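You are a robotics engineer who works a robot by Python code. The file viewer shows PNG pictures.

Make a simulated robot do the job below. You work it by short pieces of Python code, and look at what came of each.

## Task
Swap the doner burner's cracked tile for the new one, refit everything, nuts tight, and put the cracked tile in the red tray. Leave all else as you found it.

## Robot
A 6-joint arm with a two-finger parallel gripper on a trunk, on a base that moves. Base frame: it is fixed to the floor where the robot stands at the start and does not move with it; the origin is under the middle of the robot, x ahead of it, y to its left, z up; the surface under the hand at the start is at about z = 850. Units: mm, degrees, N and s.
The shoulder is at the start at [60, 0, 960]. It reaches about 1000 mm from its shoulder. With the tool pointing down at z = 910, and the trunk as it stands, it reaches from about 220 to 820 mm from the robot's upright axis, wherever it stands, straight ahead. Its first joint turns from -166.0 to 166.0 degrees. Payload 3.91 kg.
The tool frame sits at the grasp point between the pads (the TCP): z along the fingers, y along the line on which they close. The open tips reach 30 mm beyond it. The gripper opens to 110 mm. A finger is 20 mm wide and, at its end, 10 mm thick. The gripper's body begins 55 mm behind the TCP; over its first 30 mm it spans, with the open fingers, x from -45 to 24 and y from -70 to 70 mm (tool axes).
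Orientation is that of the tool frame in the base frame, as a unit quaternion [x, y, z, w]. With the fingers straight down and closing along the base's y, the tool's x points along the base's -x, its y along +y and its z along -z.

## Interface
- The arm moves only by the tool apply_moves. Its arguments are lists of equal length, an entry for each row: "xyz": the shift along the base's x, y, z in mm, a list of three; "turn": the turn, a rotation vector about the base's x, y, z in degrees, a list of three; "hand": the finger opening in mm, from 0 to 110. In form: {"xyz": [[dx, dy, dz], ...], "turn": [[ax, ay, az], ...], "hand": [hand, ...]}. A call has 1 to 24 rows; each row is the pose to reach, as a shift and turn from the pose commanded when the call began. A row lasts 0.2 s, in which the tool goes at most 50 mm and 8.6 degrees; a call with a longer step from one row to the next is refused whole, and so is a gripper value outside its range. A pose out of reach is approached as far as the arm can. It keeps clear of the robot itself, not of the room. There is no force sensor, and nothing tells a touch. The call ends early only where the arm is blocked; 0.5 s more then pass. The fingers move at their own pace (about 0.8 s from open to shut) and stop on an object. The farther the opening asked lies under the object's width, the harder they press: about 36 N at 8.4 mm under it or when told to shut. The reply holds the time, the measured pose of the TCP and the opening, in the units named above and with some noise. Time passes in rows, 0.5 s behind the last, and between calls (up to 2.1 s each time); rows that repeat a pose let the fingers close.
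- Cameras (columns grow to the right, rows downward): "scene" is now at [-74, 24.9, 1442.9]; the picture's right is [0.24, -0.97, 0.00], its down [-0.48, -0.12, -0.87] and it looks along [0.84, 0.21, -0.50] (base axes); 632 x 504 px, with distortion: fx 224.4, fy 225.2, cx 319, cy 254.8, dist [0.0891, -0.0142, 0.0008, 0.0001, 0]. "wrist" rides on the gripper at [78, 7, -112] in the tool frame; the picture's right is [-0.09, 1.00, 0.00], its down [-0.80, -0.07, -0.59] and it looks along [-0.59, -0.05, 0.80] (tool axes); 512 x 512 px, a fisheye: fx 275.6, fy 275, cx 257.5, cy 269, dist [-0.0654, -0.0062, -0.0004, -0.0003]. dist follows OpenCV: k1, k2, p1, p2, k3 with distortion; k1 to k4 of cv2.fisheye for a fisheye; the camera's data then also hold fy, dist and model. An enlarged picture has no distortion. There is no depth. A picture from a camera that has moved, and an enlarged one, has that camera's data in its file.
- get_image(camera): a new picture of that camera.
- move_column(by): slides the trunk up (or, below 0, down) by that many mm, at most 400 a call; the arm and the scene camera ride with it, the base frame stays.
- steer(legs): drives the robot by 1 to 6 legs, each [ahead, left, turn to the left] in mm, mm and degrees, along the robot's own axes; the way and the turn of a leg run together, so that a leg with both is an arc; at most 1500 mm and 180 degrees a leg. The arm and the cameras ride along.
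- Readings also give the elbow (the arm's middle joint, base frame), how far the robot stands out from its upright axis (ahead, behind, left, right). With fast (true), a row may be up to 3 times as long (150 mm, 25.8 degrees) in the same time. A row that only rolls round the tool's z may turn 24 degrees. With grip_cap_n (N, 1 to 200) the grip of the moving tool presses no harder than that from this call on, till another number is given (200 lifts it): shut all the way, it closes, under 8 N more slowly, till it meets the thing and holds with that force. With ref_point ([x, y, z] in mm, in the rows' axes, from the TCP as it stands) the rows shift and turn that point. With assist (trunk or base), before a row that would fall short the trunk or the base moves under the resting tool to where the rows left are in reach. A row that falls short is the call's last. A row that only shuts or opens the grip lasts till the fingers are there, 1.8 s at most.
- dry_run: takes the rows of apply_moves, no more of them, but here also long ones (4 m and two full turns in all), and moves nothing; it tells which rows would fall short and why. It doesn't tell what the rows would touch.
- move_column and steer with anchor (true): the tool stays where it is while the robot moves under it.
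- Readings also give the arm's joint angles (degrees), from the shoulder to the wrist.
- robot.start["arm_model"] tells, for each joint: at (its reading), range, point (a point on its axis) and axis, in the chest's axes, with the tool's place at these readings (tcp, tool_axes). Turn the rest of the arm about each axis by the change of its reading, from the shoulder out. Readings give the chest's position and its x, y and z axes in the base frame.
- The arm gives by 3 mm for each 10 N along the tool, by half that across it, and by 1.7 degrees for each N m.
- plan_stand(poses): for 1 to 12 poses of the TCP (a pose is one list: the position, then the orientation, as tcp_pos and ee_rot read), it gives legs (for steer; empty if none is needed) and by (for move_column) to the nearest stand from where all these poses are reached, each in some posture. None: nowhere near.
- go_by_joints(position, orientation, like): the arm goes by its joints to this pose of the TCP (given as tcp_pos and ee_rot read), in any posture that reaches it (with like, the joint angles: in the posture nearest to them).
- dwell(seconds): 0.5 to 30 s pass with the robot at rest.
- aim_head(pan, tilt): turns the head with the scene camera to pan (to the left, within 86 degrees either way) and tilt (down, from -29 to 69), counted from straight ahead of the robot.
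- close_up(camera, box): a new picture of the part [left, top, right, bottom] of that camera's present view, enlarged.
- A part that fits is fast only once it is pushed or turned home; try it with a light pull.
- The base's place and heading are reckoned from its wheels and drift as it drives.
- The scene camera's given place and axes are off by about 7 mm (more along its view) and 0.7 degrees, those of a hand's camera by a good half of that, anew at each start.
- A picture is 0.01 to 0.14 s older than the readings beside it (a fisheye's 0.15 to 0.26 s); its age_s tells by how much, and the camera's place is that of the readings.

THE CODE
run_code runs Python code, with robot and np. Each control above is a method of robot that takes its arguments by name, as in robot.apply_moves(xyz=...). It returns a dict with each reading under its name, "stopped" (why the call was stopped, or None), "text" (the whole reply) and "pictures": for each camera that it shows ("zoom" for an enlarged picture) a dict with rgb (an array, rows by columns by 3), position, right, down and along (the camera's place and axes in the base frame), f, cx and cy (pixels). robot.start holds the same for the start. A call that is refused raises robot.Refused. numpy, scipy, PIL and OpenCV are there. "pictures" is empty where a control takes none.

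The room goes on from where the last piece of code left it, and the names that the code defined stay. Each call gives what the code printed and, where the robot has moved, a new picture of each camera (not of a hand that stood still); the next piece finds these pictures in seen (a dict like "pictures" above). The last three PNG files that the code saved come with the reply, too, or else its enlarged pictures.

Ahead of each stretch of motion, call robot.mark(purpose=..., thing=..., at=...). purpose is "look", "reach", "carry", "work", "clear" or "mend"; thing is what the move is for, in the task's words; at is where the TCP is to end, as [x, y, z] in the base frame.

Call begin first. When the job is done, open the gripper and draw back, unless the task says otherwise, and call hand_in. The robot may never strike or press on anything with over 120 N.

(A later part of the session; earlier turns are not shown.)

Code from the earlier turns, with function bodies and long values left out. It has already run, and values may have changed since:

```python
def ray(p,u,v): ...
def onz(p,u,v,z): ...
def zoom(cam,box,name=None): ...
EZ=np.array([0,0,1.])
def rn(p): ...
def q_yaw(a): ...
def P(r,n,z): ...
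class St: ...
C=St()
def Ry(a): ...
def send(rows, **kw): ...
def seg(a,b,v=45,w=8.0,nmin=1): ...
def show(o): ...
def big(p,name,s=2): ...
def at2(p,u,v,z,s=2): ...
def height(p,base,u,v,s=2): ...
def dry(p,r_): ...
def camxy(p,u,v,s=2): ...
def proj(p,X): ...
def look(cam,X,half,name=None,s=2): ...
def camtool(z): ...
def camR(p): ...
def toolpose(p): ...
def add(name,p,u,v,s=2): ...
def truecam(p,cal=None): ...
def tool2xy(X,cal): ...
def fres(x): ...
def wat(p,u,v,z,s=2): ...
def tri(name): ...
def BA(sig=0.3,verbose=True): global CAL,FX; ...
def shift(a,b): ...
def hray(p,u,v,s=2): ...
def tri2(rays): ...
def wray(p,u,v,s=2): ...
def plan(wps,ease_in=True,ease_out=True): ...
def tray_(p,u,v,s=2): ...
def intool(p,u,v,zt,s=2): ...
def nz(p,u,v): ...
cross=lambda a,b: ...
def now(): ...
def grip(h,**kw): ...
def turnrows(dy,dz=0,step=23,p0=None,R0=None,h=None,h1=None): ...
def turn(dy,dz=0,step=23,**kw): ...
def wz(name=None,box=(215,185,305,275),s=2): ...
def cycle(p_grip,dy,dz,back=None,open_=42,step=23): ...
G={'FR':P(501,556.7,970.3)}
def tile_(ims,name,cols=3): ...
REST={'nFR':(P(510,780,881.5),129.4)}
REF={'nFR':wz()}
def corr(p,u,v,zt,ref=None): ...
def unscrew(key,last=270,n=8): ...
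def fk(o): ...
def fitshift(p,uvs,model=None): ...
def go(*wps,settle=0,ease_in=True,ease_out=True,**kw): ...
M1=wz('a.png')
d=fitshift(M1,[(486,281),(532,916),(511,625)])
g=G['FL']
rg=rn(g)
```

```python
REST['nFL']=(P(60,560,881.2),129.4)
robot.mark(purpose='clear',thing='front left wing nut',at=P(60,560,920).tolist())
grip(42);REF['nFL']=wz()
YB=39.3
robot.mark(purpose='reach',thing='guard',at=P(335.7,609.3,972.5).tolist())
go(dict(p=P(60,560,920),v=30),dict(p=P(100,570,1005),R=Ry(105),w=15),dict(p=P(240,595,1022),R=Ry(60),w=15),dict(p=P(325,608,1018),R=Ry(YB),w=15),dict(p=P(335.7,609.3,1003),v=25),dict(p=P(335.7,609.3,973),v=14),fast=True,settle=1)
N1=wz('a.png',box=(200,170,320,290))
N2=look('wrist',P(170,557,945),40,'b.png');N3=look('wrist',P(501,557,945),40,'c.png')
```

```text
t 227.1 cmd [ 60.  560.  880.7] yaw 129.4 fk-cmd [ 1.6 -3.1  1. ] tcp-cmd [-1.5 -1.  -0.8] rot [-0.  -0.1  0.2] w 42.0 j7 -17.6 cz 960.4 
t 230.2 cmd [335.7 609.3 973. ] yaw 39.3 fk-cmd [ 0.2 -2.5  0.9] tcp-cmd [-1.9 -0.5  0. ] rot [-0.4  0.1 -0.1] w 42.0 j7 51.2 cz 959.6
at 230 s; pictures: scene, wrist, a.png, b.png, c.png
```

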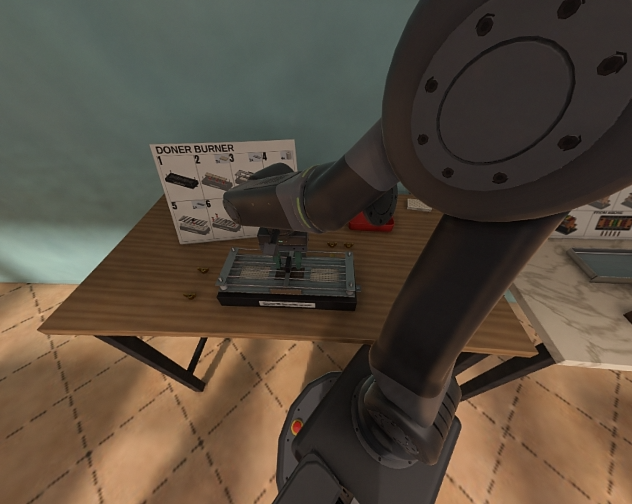

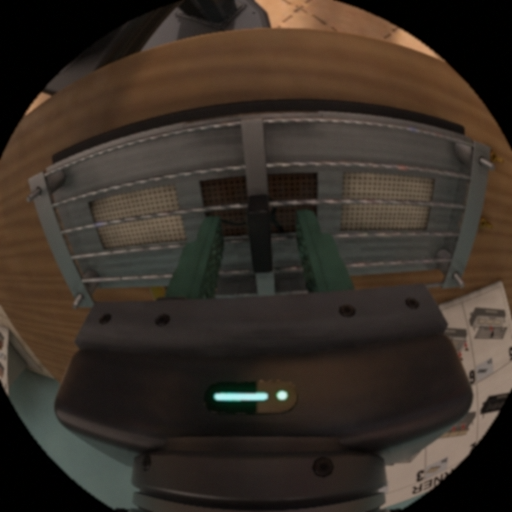

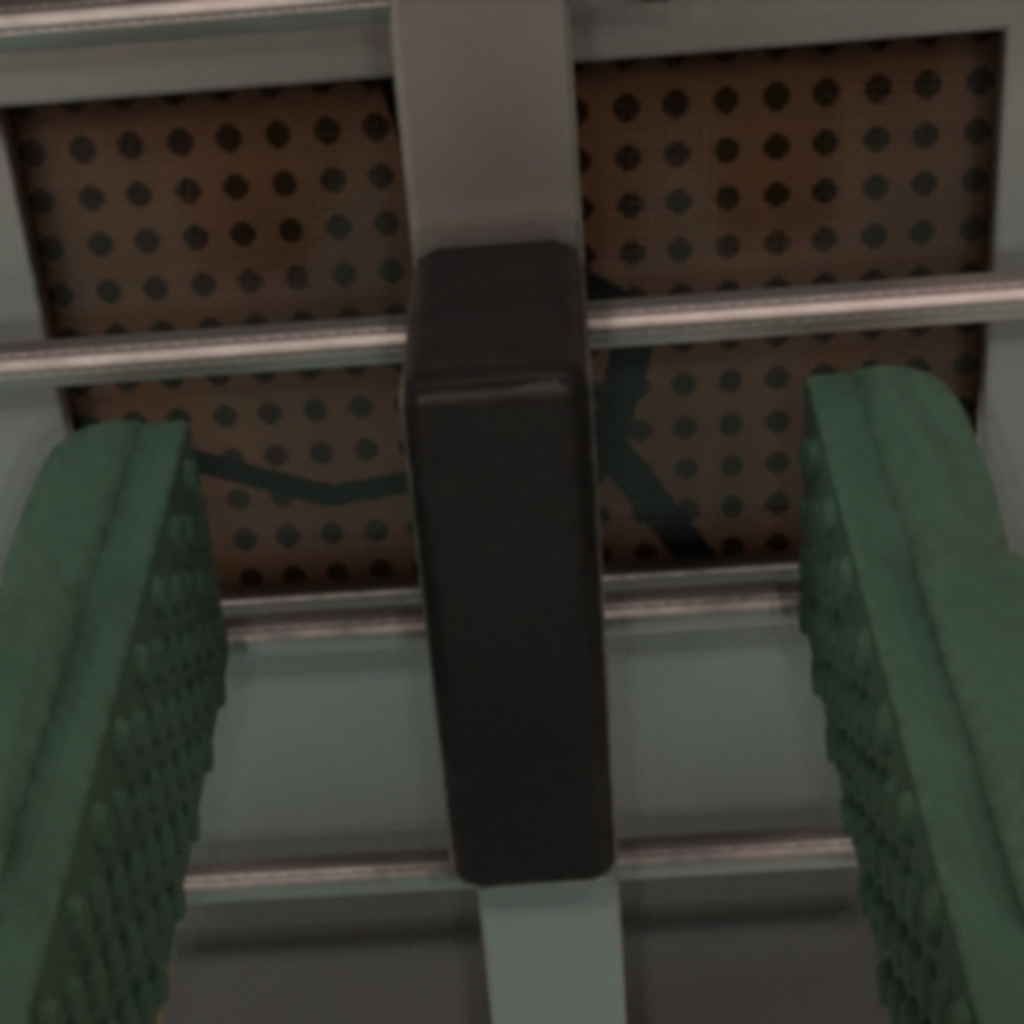

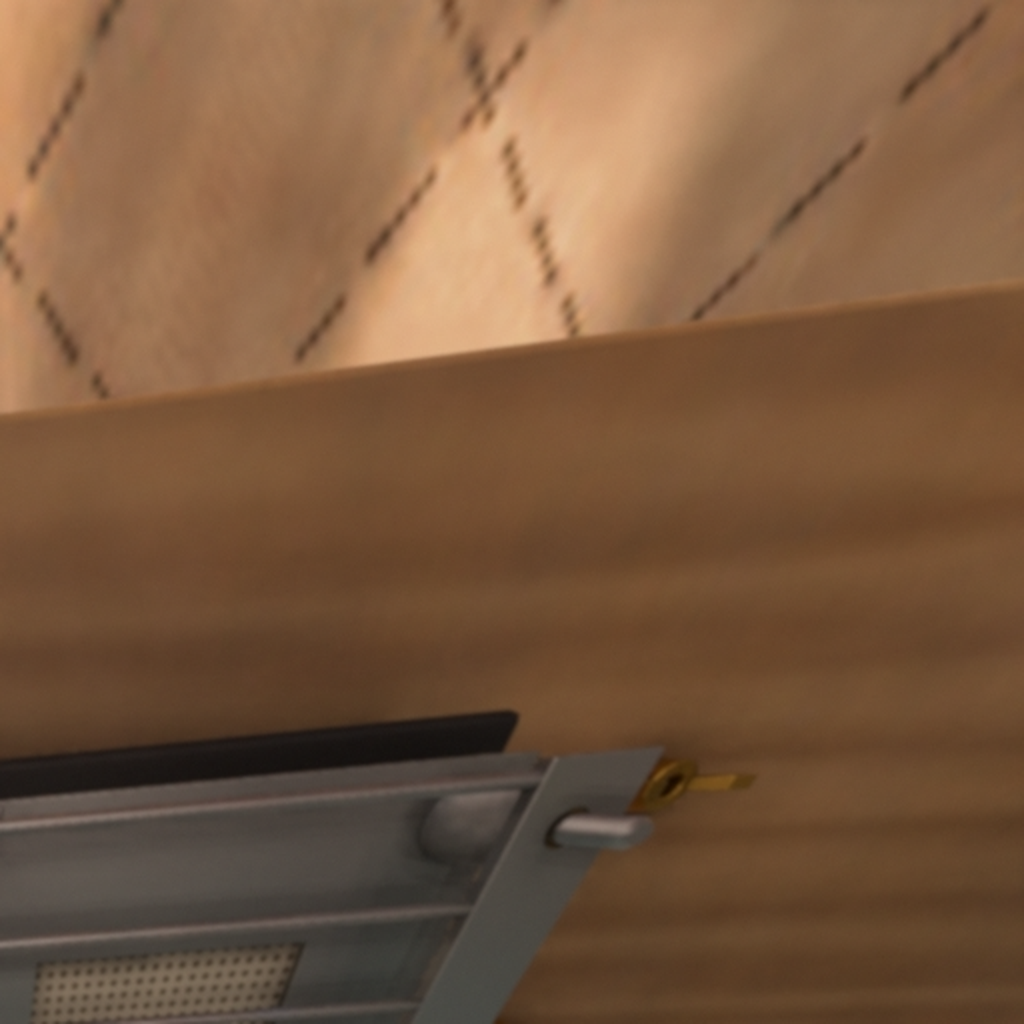

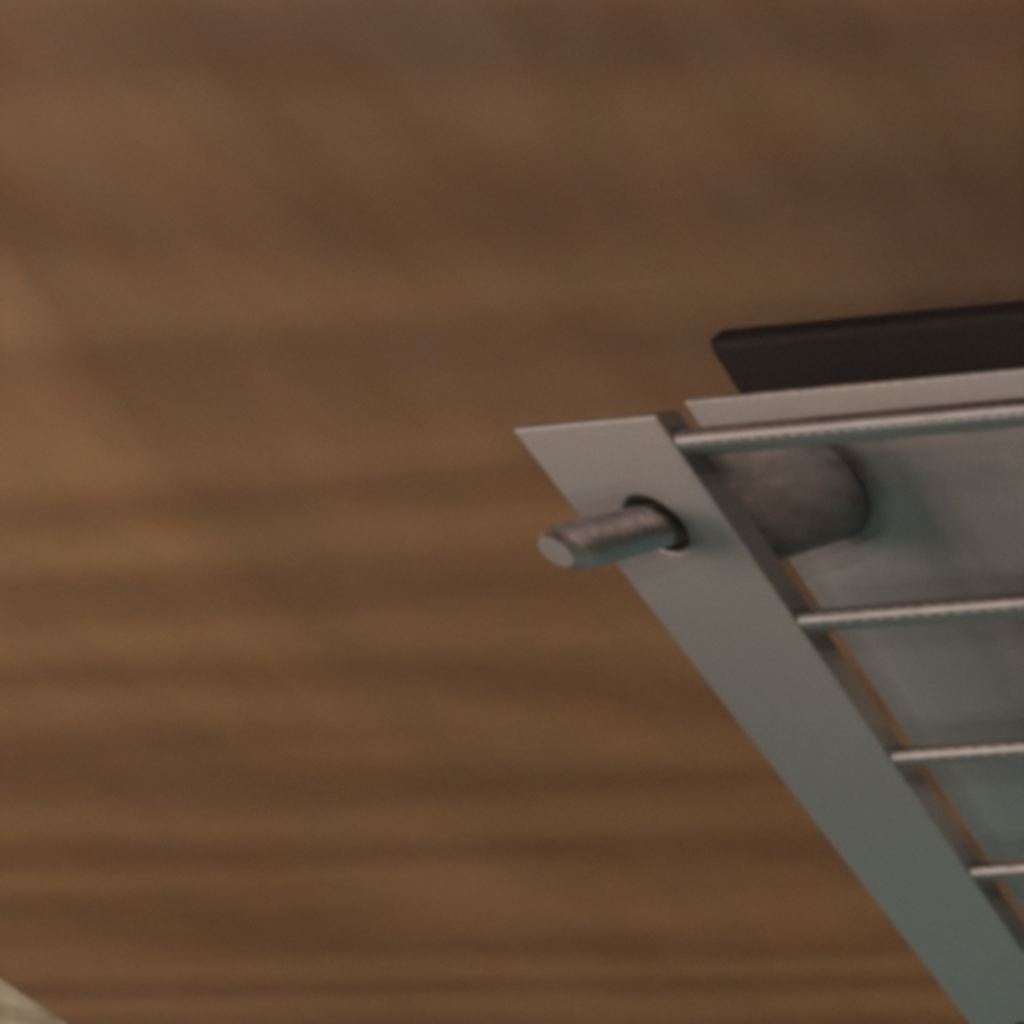

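```python
BOX4={'FR':(15,165,65,215),'FL':(455,133,505,183),'BR':(57,270,107,320),'BL':(428,250,478,300)}
def four(name,boxes=None):
    boxes=BOX4 if boxes is None else boxes
    D={k:wz(box=b) for k,b in boxes.items()};tile_([D[k]['rgb'] for k in boxes],name,2);return D
GU0=four('a.png')
print(intool(N1,495,385,11.5).round(1),intool(N1,535,882,11.5).round(1))
robot.mark(purpose='work',thing='guard',at=C.p.tolist())
grip(0)
GU1=four('b.png');GU1c=wz('c.png',box=(200,170,320,290))
```

```text
[19.1  0.7 11.5] [-19.3   0.5  11.5]
t 231.4 cmd [335.7 609.3 973. ] yaw 39.3 fk-cmd [ 0.8 -2.6  0.9] tcp-cmd [-1.9 -0.9 -0.1] rot [-0.3  0.1  0.1] w 11.6 j7 51.0 cz 959.6
at 231 s; pictures: scene, wrist, a.png, b.png, c.png
```

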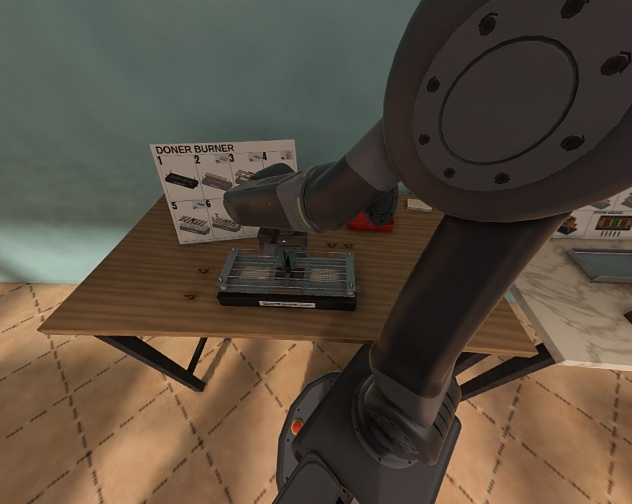

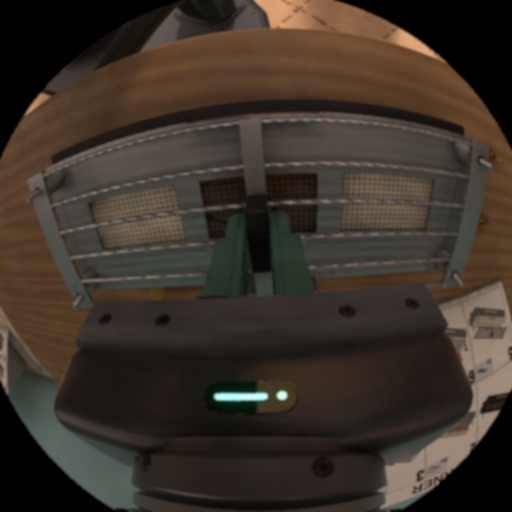

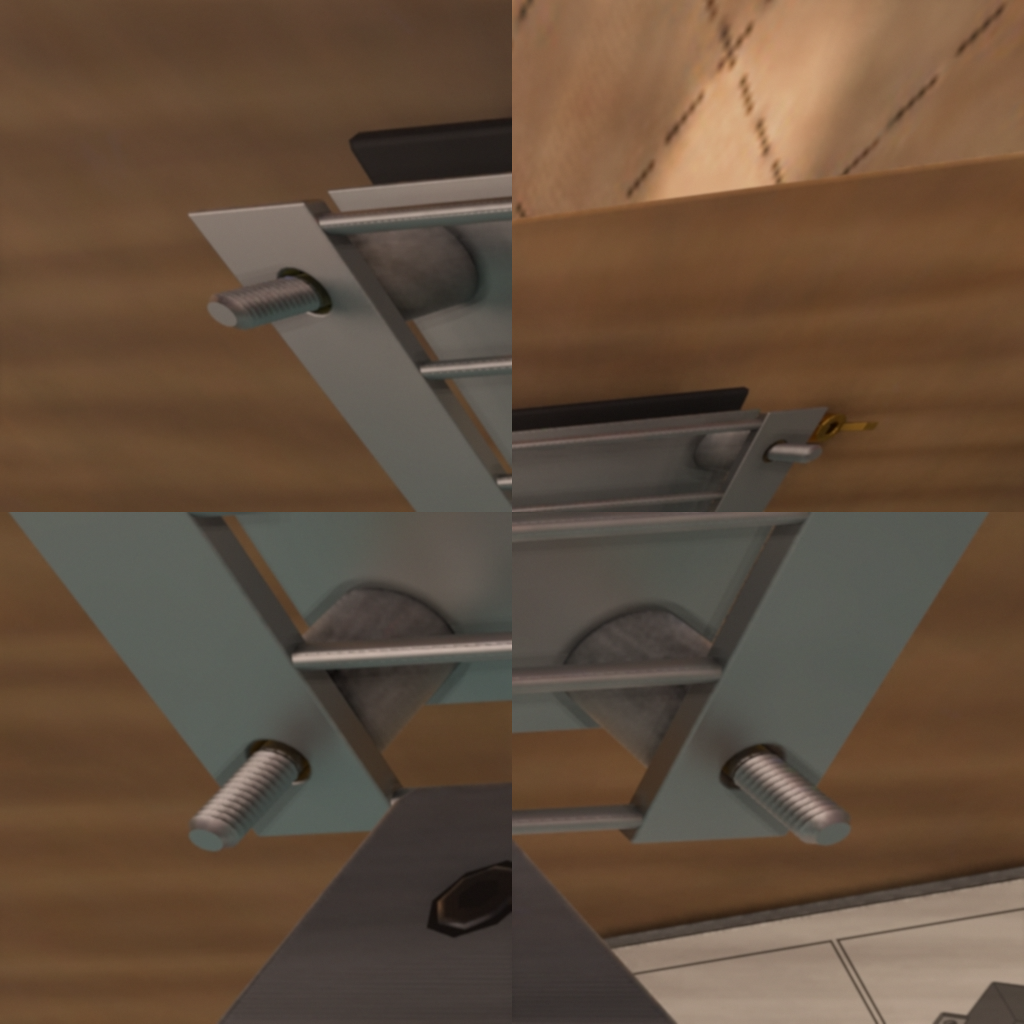

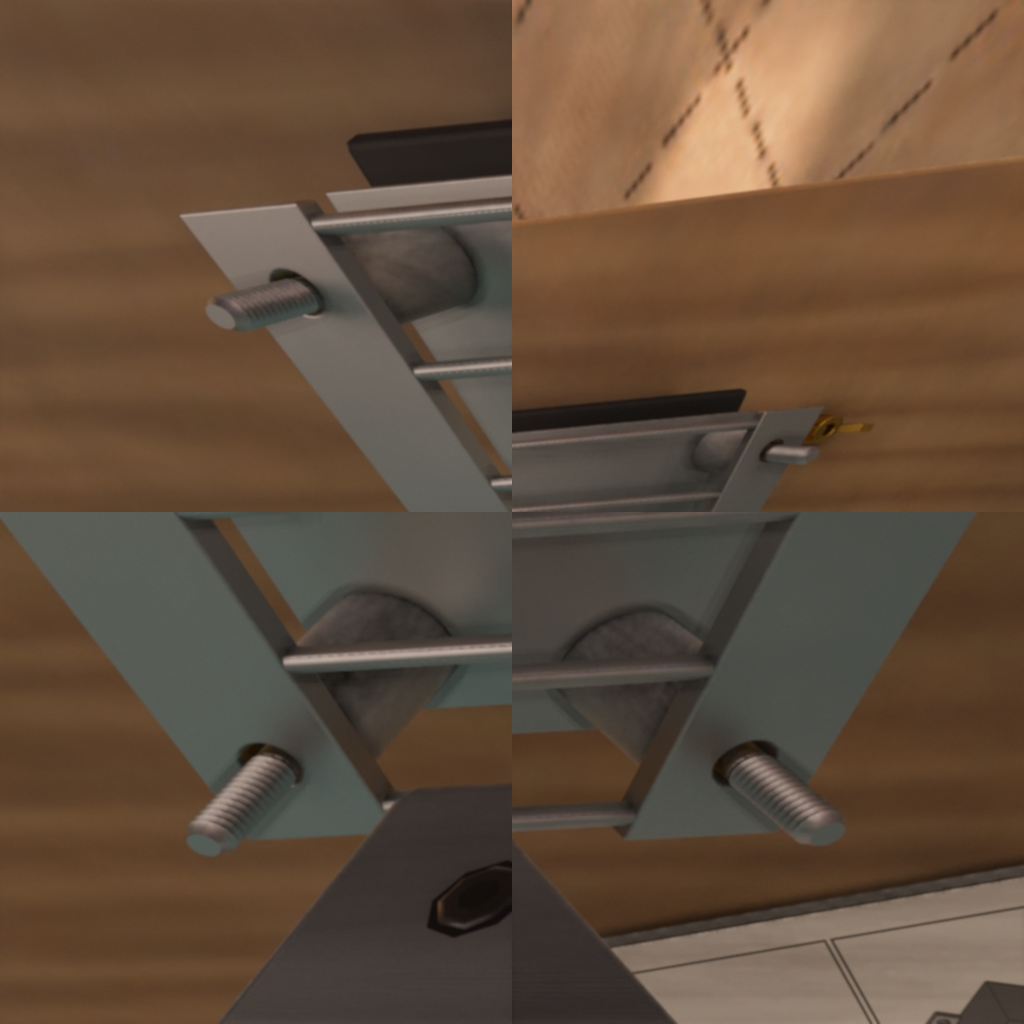

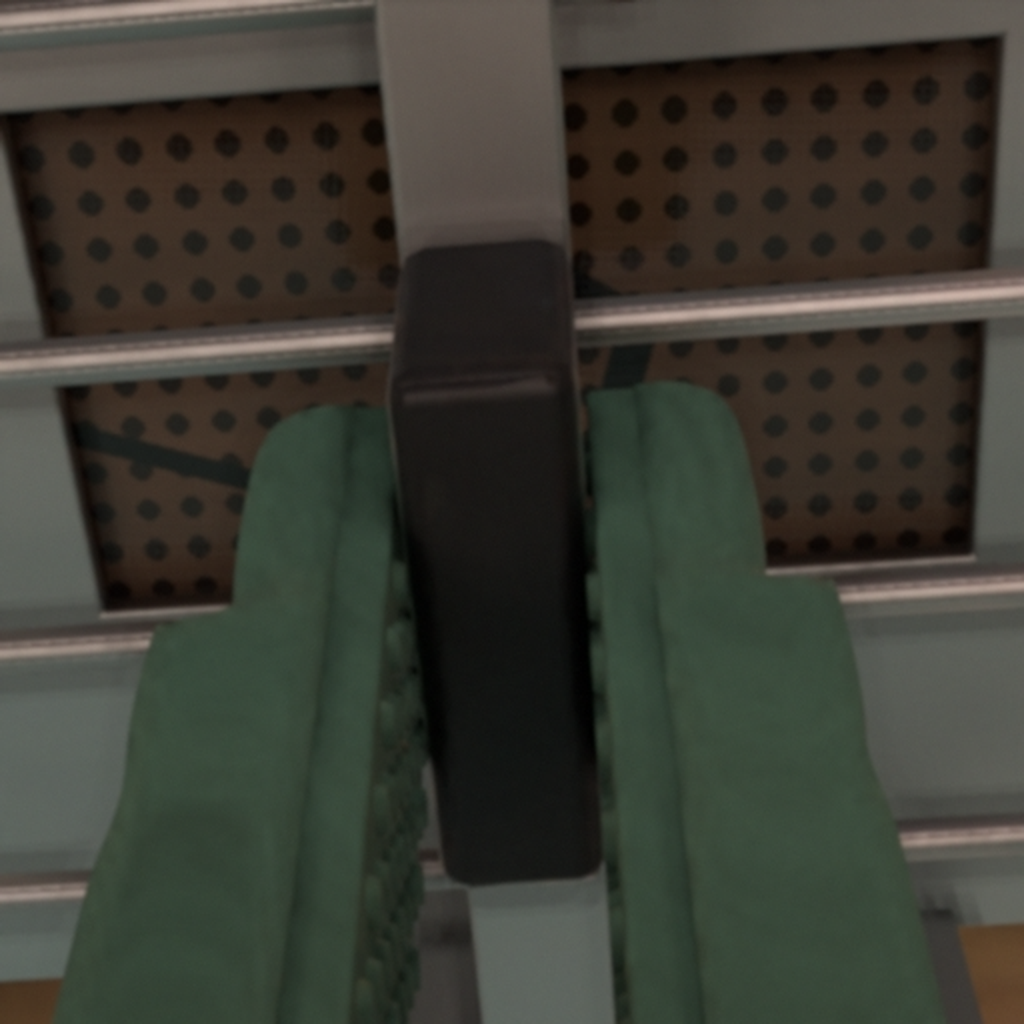

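```python
robot.mark(purpose='carry',thing='guard',at=P(745,780,889).tolist())
G['guard']=P(335.0,609.4,973)
go(dict(p=G['guard']+EZ*2,v=3),dict(p=G['guard']+EZ*23,v=6))
GU2=four('a.png');Hh=zoom('scene',[205,235,370,315]);big(Hh,'b.png')
```

```text
t 232.9 cmd [335.  609.4 996. ] yaw 39.3 fk-cmd [ 1.5 -1.5  1.2] tcp-cmd [-0.8 -0.2  0.2] rot [-0.1  0.3  0.1] w 11.6 j7 50.8 cz 959.6
at 233 s; pictures: scene, wrist, a.png, b.png
```

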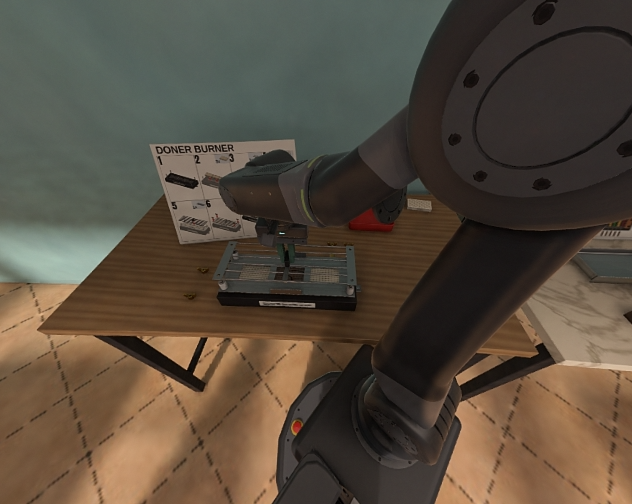

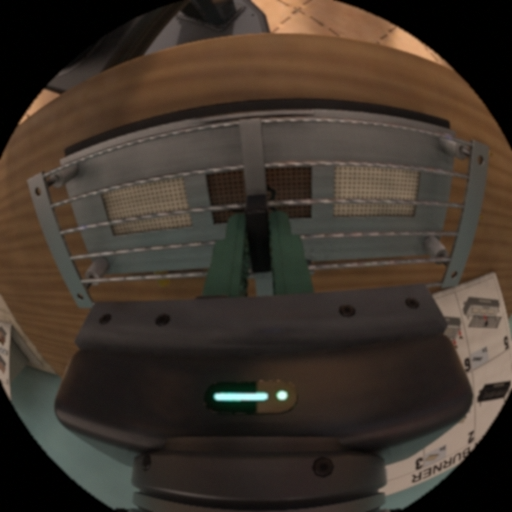

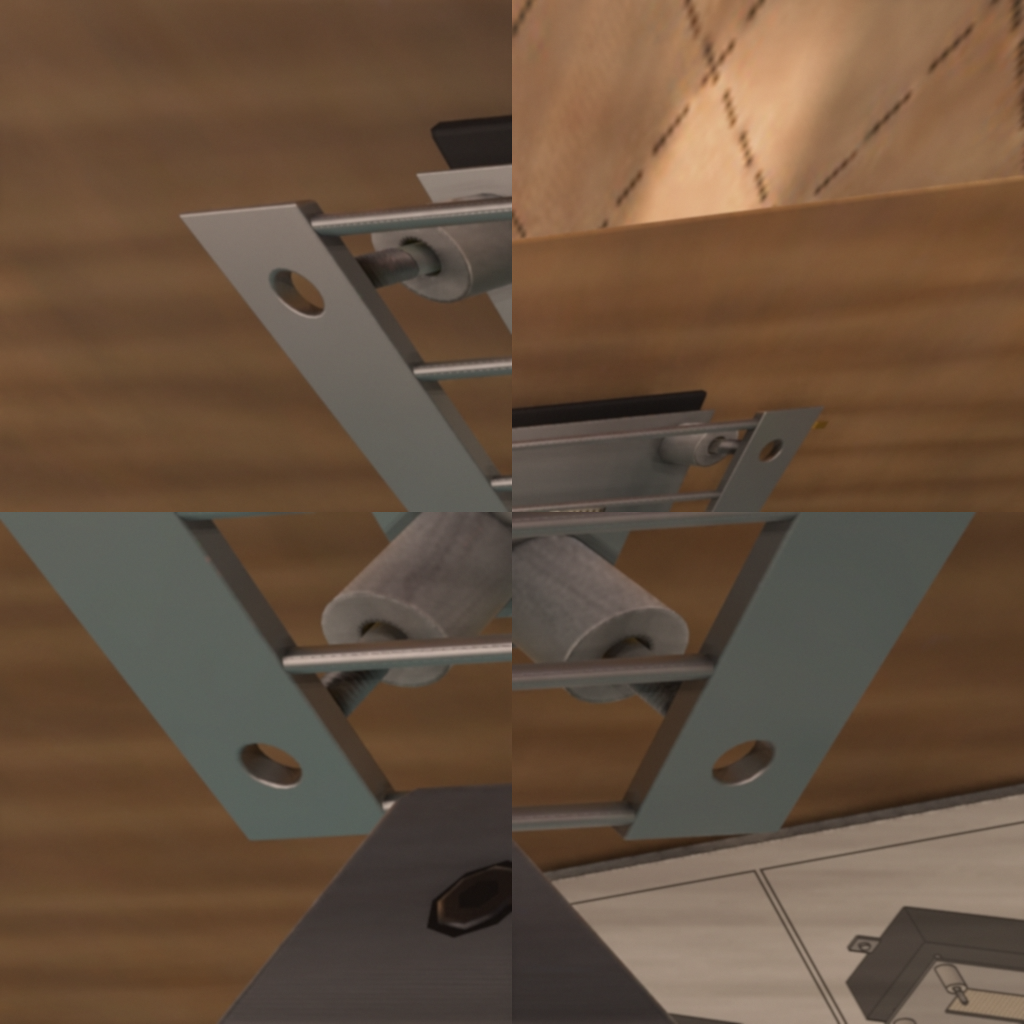

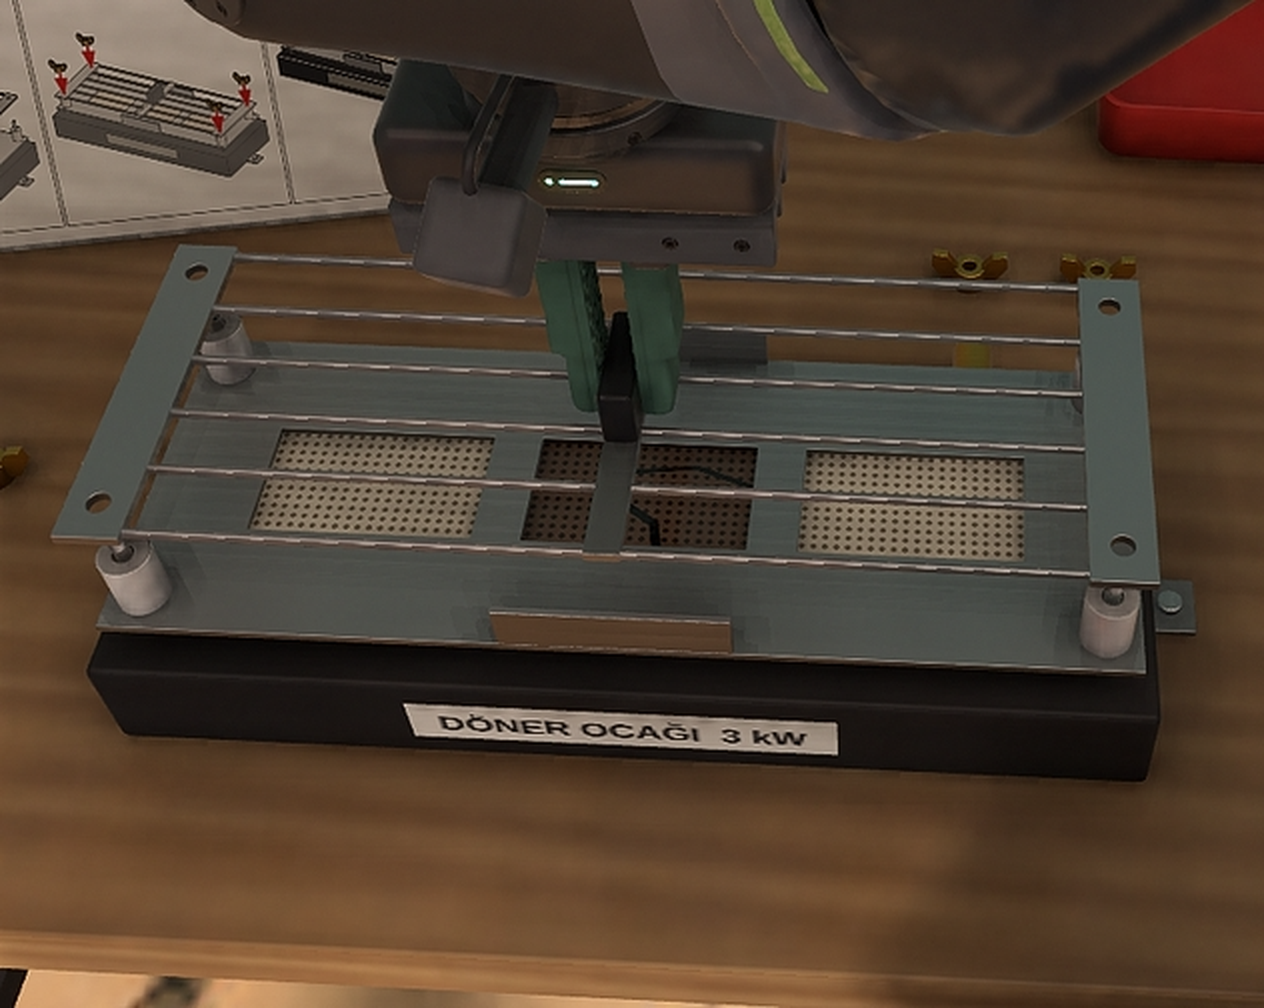

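```python
go(dict(p=P(340,612,1015),v=22),dict(p=P(520,690,1020)),dict(p=P(700,765,1005)),dict(p=P(730,775,965)),dict(p=P(730,775,905),v=30),dict(p=P(730,775,888),v=7),settle=1)
GU3=four('a.png');GU3c=wz(box=(200,170,320,290))
```

```text
t 237.0 cmd [730. 775. 888.] yaw 39.3 fk-cmd [-0.1 -2.3  1.3] tcp-cmd [-0.3 -0.3  0.3] rot [-0.2  0.3 -0.3] w 11.6 j7 -9.3 cz 959.8
at 237 s; pictures: scene, wrist, a.png
```

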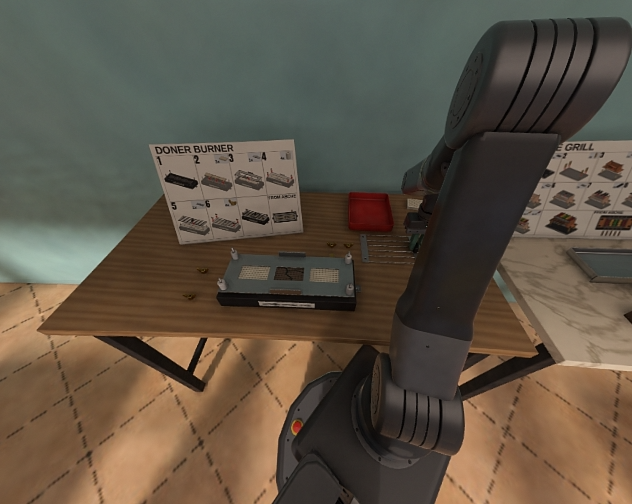

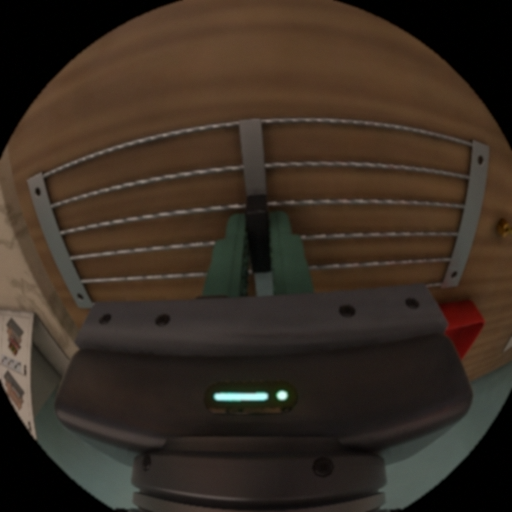

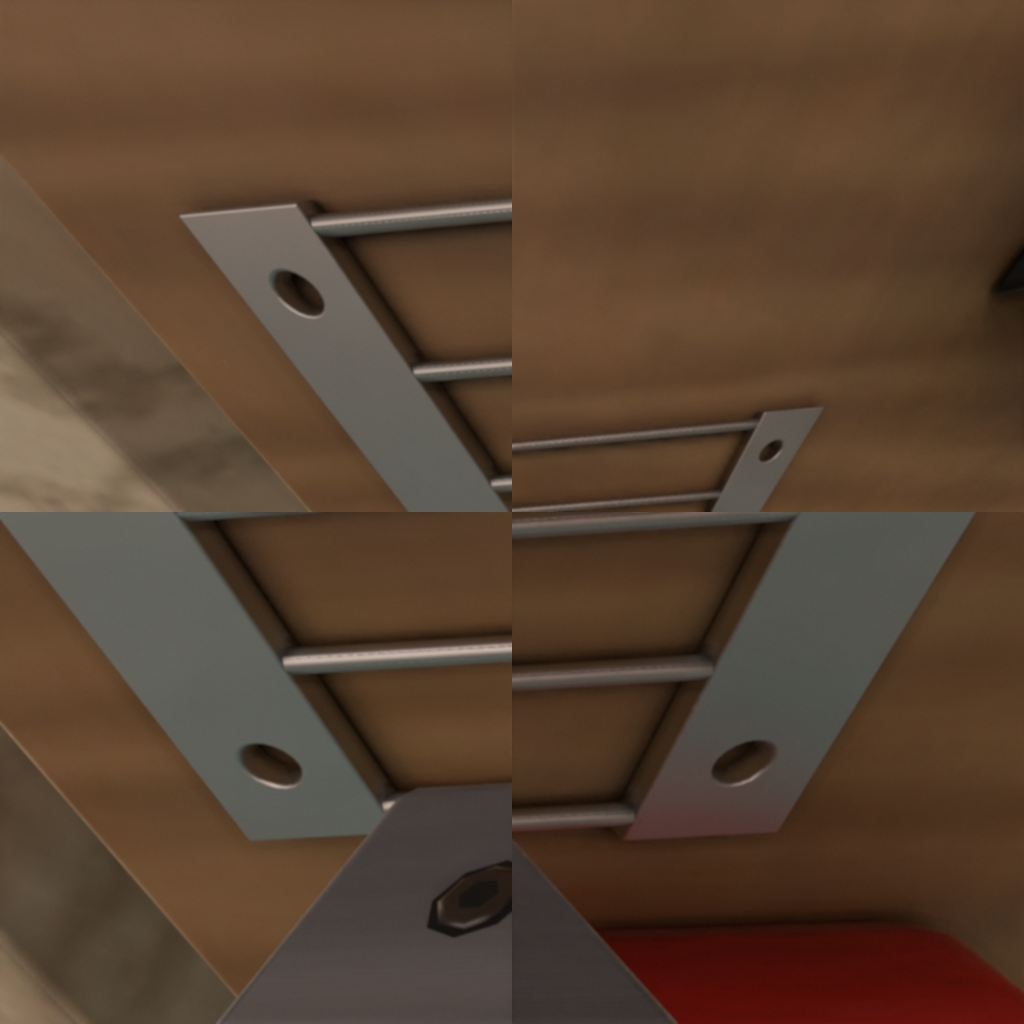

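```python
REST['guard']=(P(730,775,888.5),YB)
robot.mark(purpose='clear',thing='guard',at=P(730,775,925).tolist())
grip(38);GU4=four('b.png');GU4c=wz(box=(200,170,320,290))
def over(key,z): g=G[key].copy();g[2]=z;return g
robot.mark(purpose='reach',thing='back right spacer',at=over('BR',944.5).tolist())
go(dict(p=P(730,775,925),v=30),dict(p=P(680,750,985)),dict(p=P(540,680,1005)),dict(p=over('BR',995),v=35),dict(p=over('BR',944.5),v=18),settle=1)
S1_=wz('a.png')
```

```text
t 238.3 cmd [730. 775. 888.] yaw 39.3 fk-cmd [-0.3 -3.9  0.4] tcp-cmd [-1.5 -0.2  0.2] rot [-0.2  0.3 -0.3] w 37.8 j7 -9.2 cz 959.8 
t 242.1 cmd [501.4 661.5 944.5] yaw 39.3 fk-cmd [-0.1 -2.3  0.3] tcp-cmd [-1.6 -0.4 -1.2] rot [-0.2  0.2 -0.3] w 37.8 j7 25.3 cz 959.3
at 242 s; pictures: scene, wrist, b.png, a.png
```

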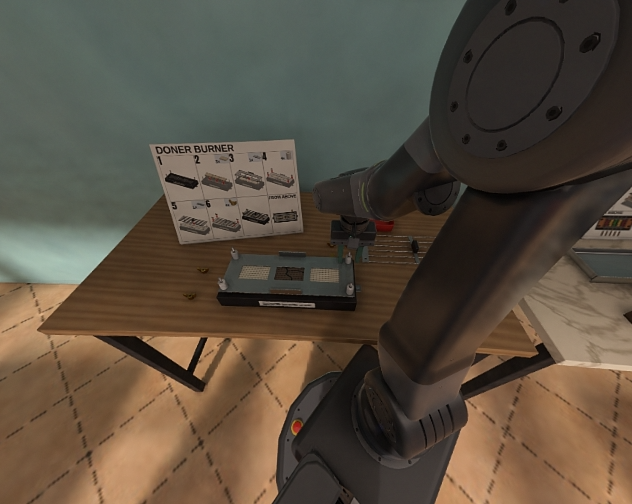

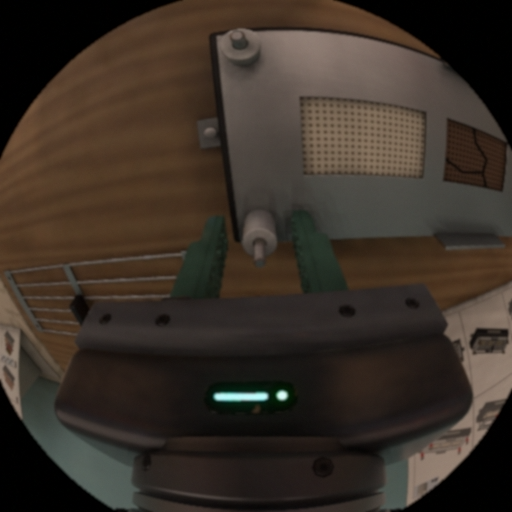

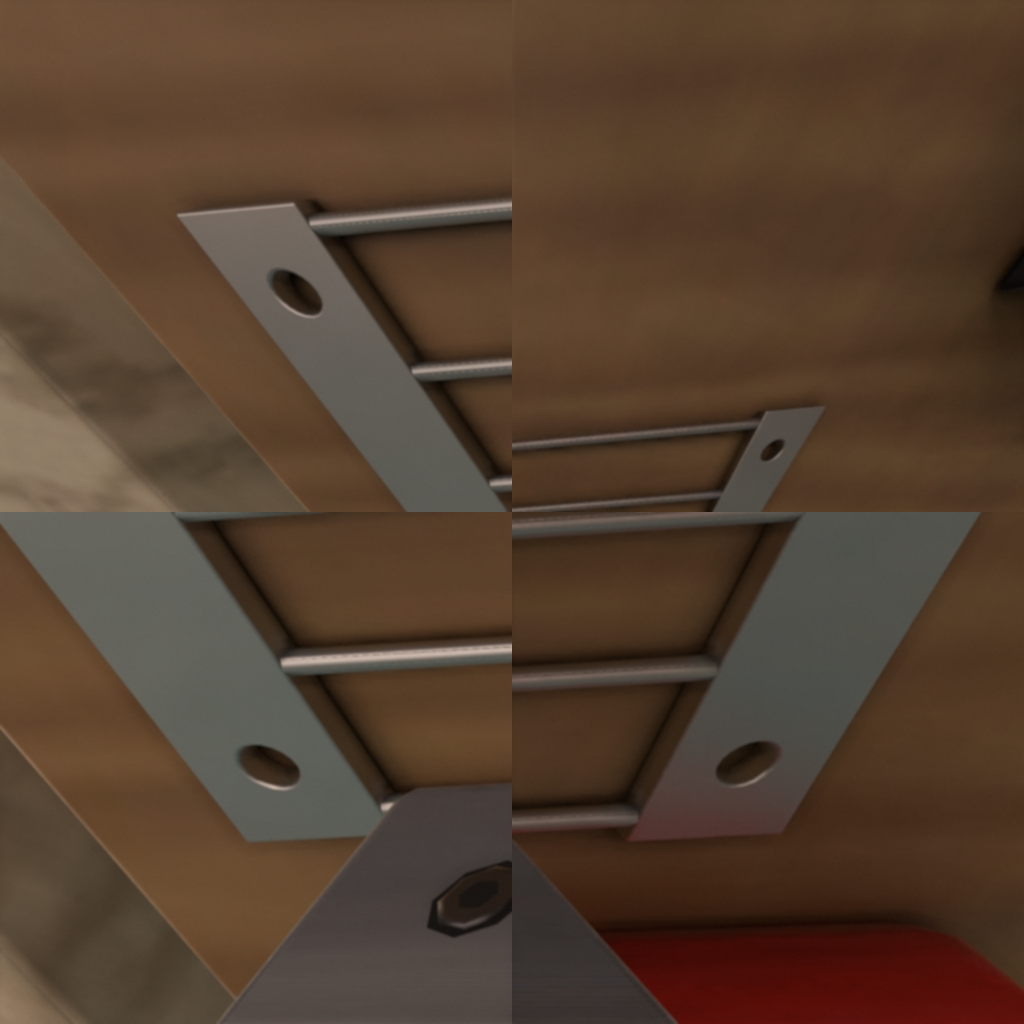

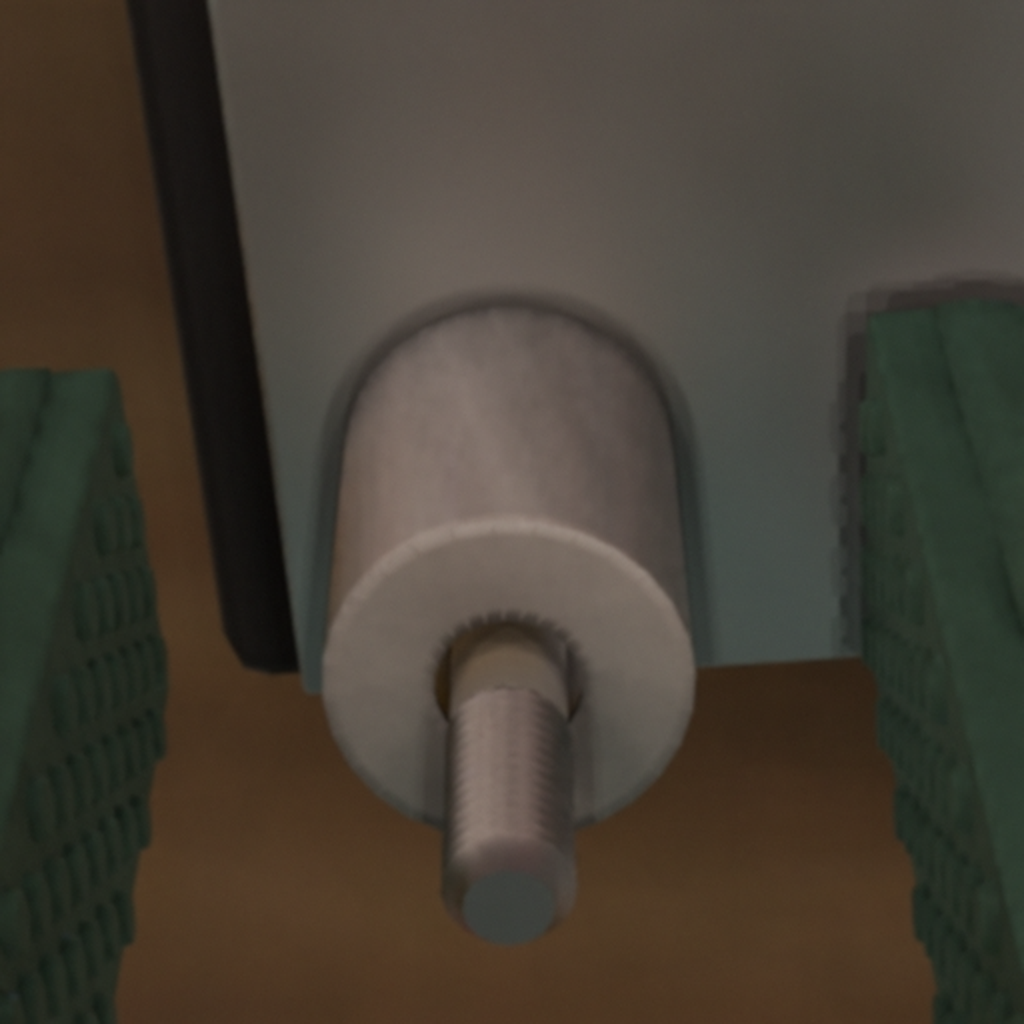

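```python
print(intool(S1_,509,906,-8.5).round(2))
SP={}
def take_spacer(key,name,rest,via):
    robot.mark(purpose='carry',thing=name,at=P(rest[0],rest[1],883.5).tolist())
    grip(8);SP[key+'0']=wz()
    go(dict(p=over(key,996),v=14),dict(p=P(*via[0]),v=30),*[dict(p=P(*v)) for v in via[1:]],dict(p=P(rest[0],rest[1],930)),dict(p=P(rest[0],rest[1],898),v=25),dict(p=P(rest[0],rest[1],883.3),v=6),settle=1)
    SP[key+'1']=wz();REST['s'+key]=(P(rest[0],rest[1],884),YB)
    tile_([SP[key+'0']['rgb'],SP[key+'1']['rgb']],'a.png',2)
take_spacer('BR','back right spacer',(395,780),[(490,675,1008),(410,765,990)])
```

```text
[ 1.29  0.08 -8.5 ]
t 242.9 cmd [501.4 661.5 944.5] yaw 39.3 fk-cmd [-0.3 -1.9  1.3] tcp-cmd [-1.6 -0.8  1. ] rot [-0.2  0.2 -0.3] w 15.7 j7 25.3 cz 959.3 
t 246.2 cmd [395.  780.  883.3] yaw 39.3 fk-cmd [-0.2 -2.8  1.8] tcp-cmd [-0.8 -0.6 -0.3] rot [-0.2  0.3 -0.3] w 15.7 j7 30.6 cz 959.8
at 246 s; pictures: scene, wrist, a.png
```

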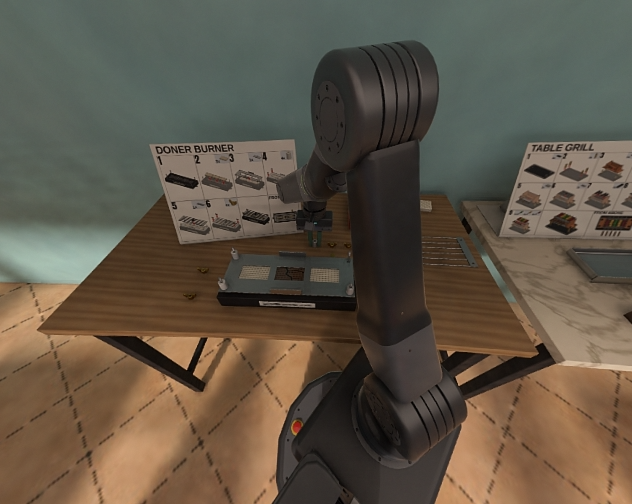

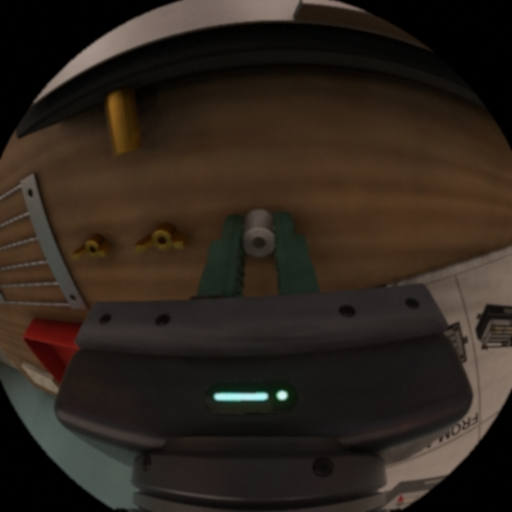

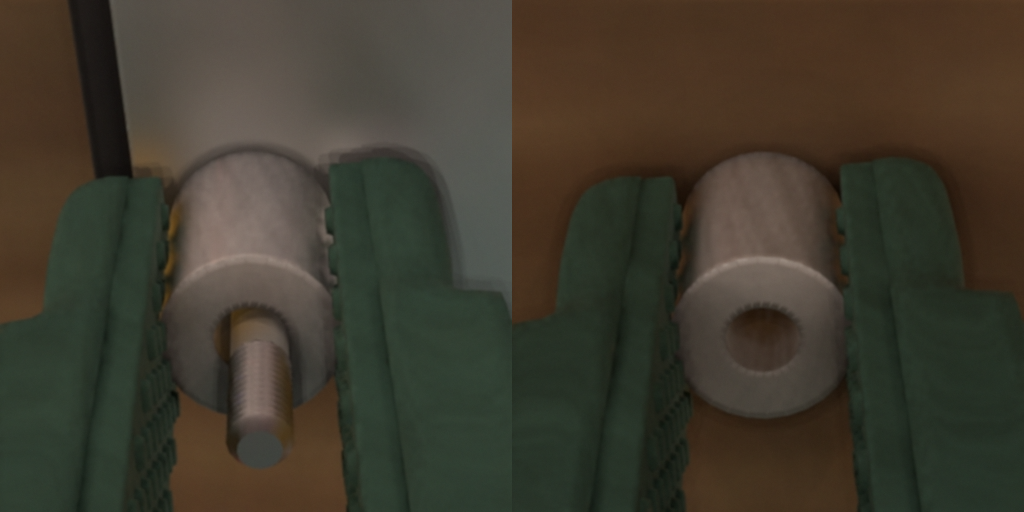

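```python
robot.mark(purpose='clear',thing='back right spacer',at=P(395,780,920).tolist())
grip(38);REF['sBR']=wz()
robot.mark(purpose='reach',thing='front right spacer',at=over('FR',944.5).tolist())
go(dict(p=P(395,780,920),v=28),dict(p=P(410,750,985)),dict(p=P(485,590,1003)),dict(p=over('FR',992),v=35),dict(p=over('FR',944.5),v=18),settle=1)
S2_=wz('a.png')
```

```text
t 247.0 cmd [395.  780.  883.3] yaw 39.3 fk-cmd [ 0.2 -3.3  0.6] tcp-cmd [ 0.1 -1.4 -1.3] rot [-0.1 -0.1 -0.3] w 37.9 j7 30.8 cz 959.7 
t 250.2 cmd [501.  556.7 944.5] yaw 39.3 fk-cmd [-0.4 -4.  -0.2] tcp-cmd [-0.2 -2.4 -1.7] rot [ 0.1 -0.2 -0.3] w 37.9 j7 36.3 cz 960.2
at 250 s; pictures: scene, wrist, a.png
```

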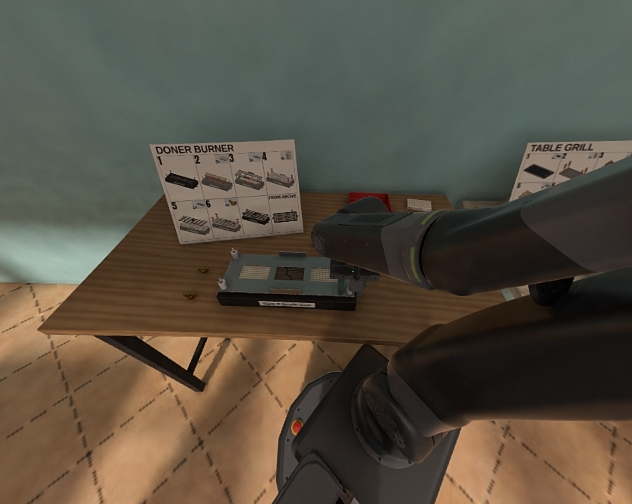

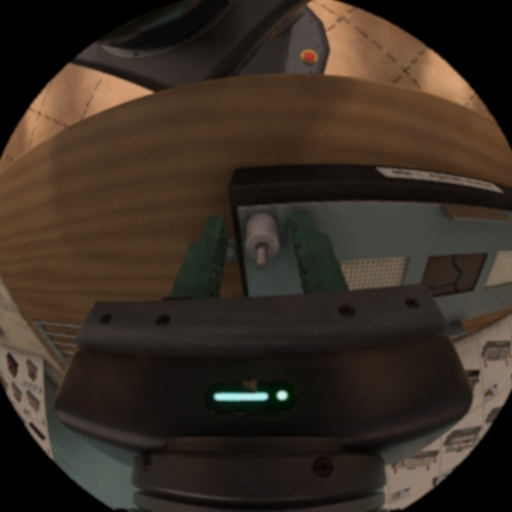

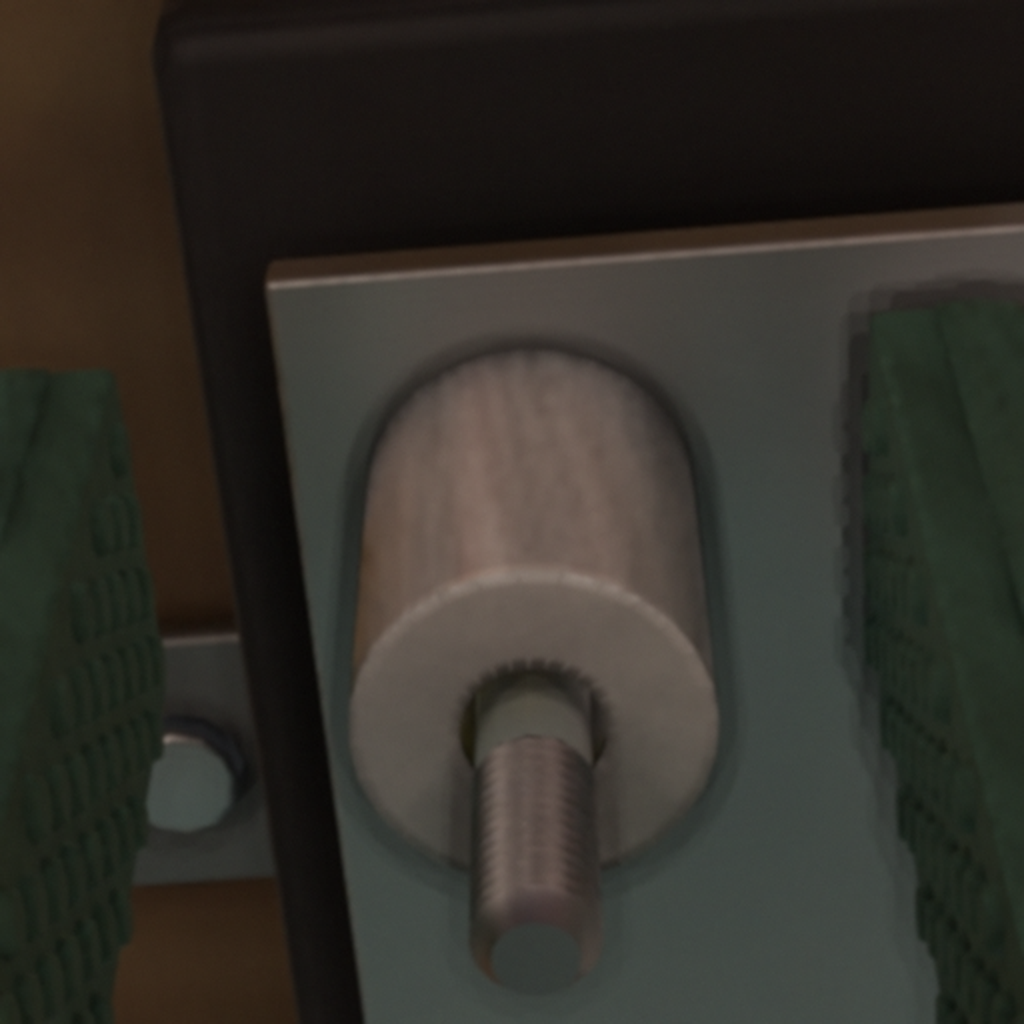

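```python
e=intool(S2_,535,959,-8.0);print(e.round(2));d=C.R.apply([e[0],e[1]+0.2,0]);print(rn(d))
def take_spacer(key,name,rest,via,d=np.zeros(3)):
    robot.mark(purpose='carry',thing=name,at=P(rest[0],rest[1],883.5).tolist())
    p0=C.p+d
    if np.linalg.norm(d)>0: send([(p0,C.R,30),(p0,C.R,8)]);now()
    else: grip(8)
    SP[key+'0']=wz();SP[key+'p']=p0
    go(dict(p=p0+EZ*52,v=14),dict(p=P(*via[0]),v=30),*[dict(p=P(*v)) for v in via[1:]],dict(p=P(rest[0],rest[1],930)),dict(p=P(rest[0],rest[1],898),v=25),dict(p=P(rest[0],rest[1],883.3),v=6),settle=1)
    SP[key+'1']=wz();REST['s'+key]=(P(rest[0],rest[1],884),YB)
    tile_([SP[key+'0']['rgb'],SP[key+'1']['rgb']],'a.png',2)
take_spacer('FR','front right spacer',(345,780),[(490,572,1008),(365,755,995)],d)
```

```text
[-1.99  0.97 -8.  ]
[-1.2  2.   0. ]
t 251.0 cmd [499.8 558.7 944.5] yaw 39.3 fk-cmd [-0.2 -2.7  0.2] tcp-cmd [-0.9 -1.7 -1.1] rot [-0.  -0.3 -0.3] w 15.7 j7 36.1 cz 960.2 
t 254.9 cmd [345.  780.  883.3] yaw 39.3 fk-cmd [ 0.4 -3.5  1.3] tcp-cmd [-1.5 -0.7 -0.5] rot [-0.1 -0.1 -0.3] w 15.7 j7 35.7 cz 959.0
at 255 s; pictures: scene, wrist, a.png
```

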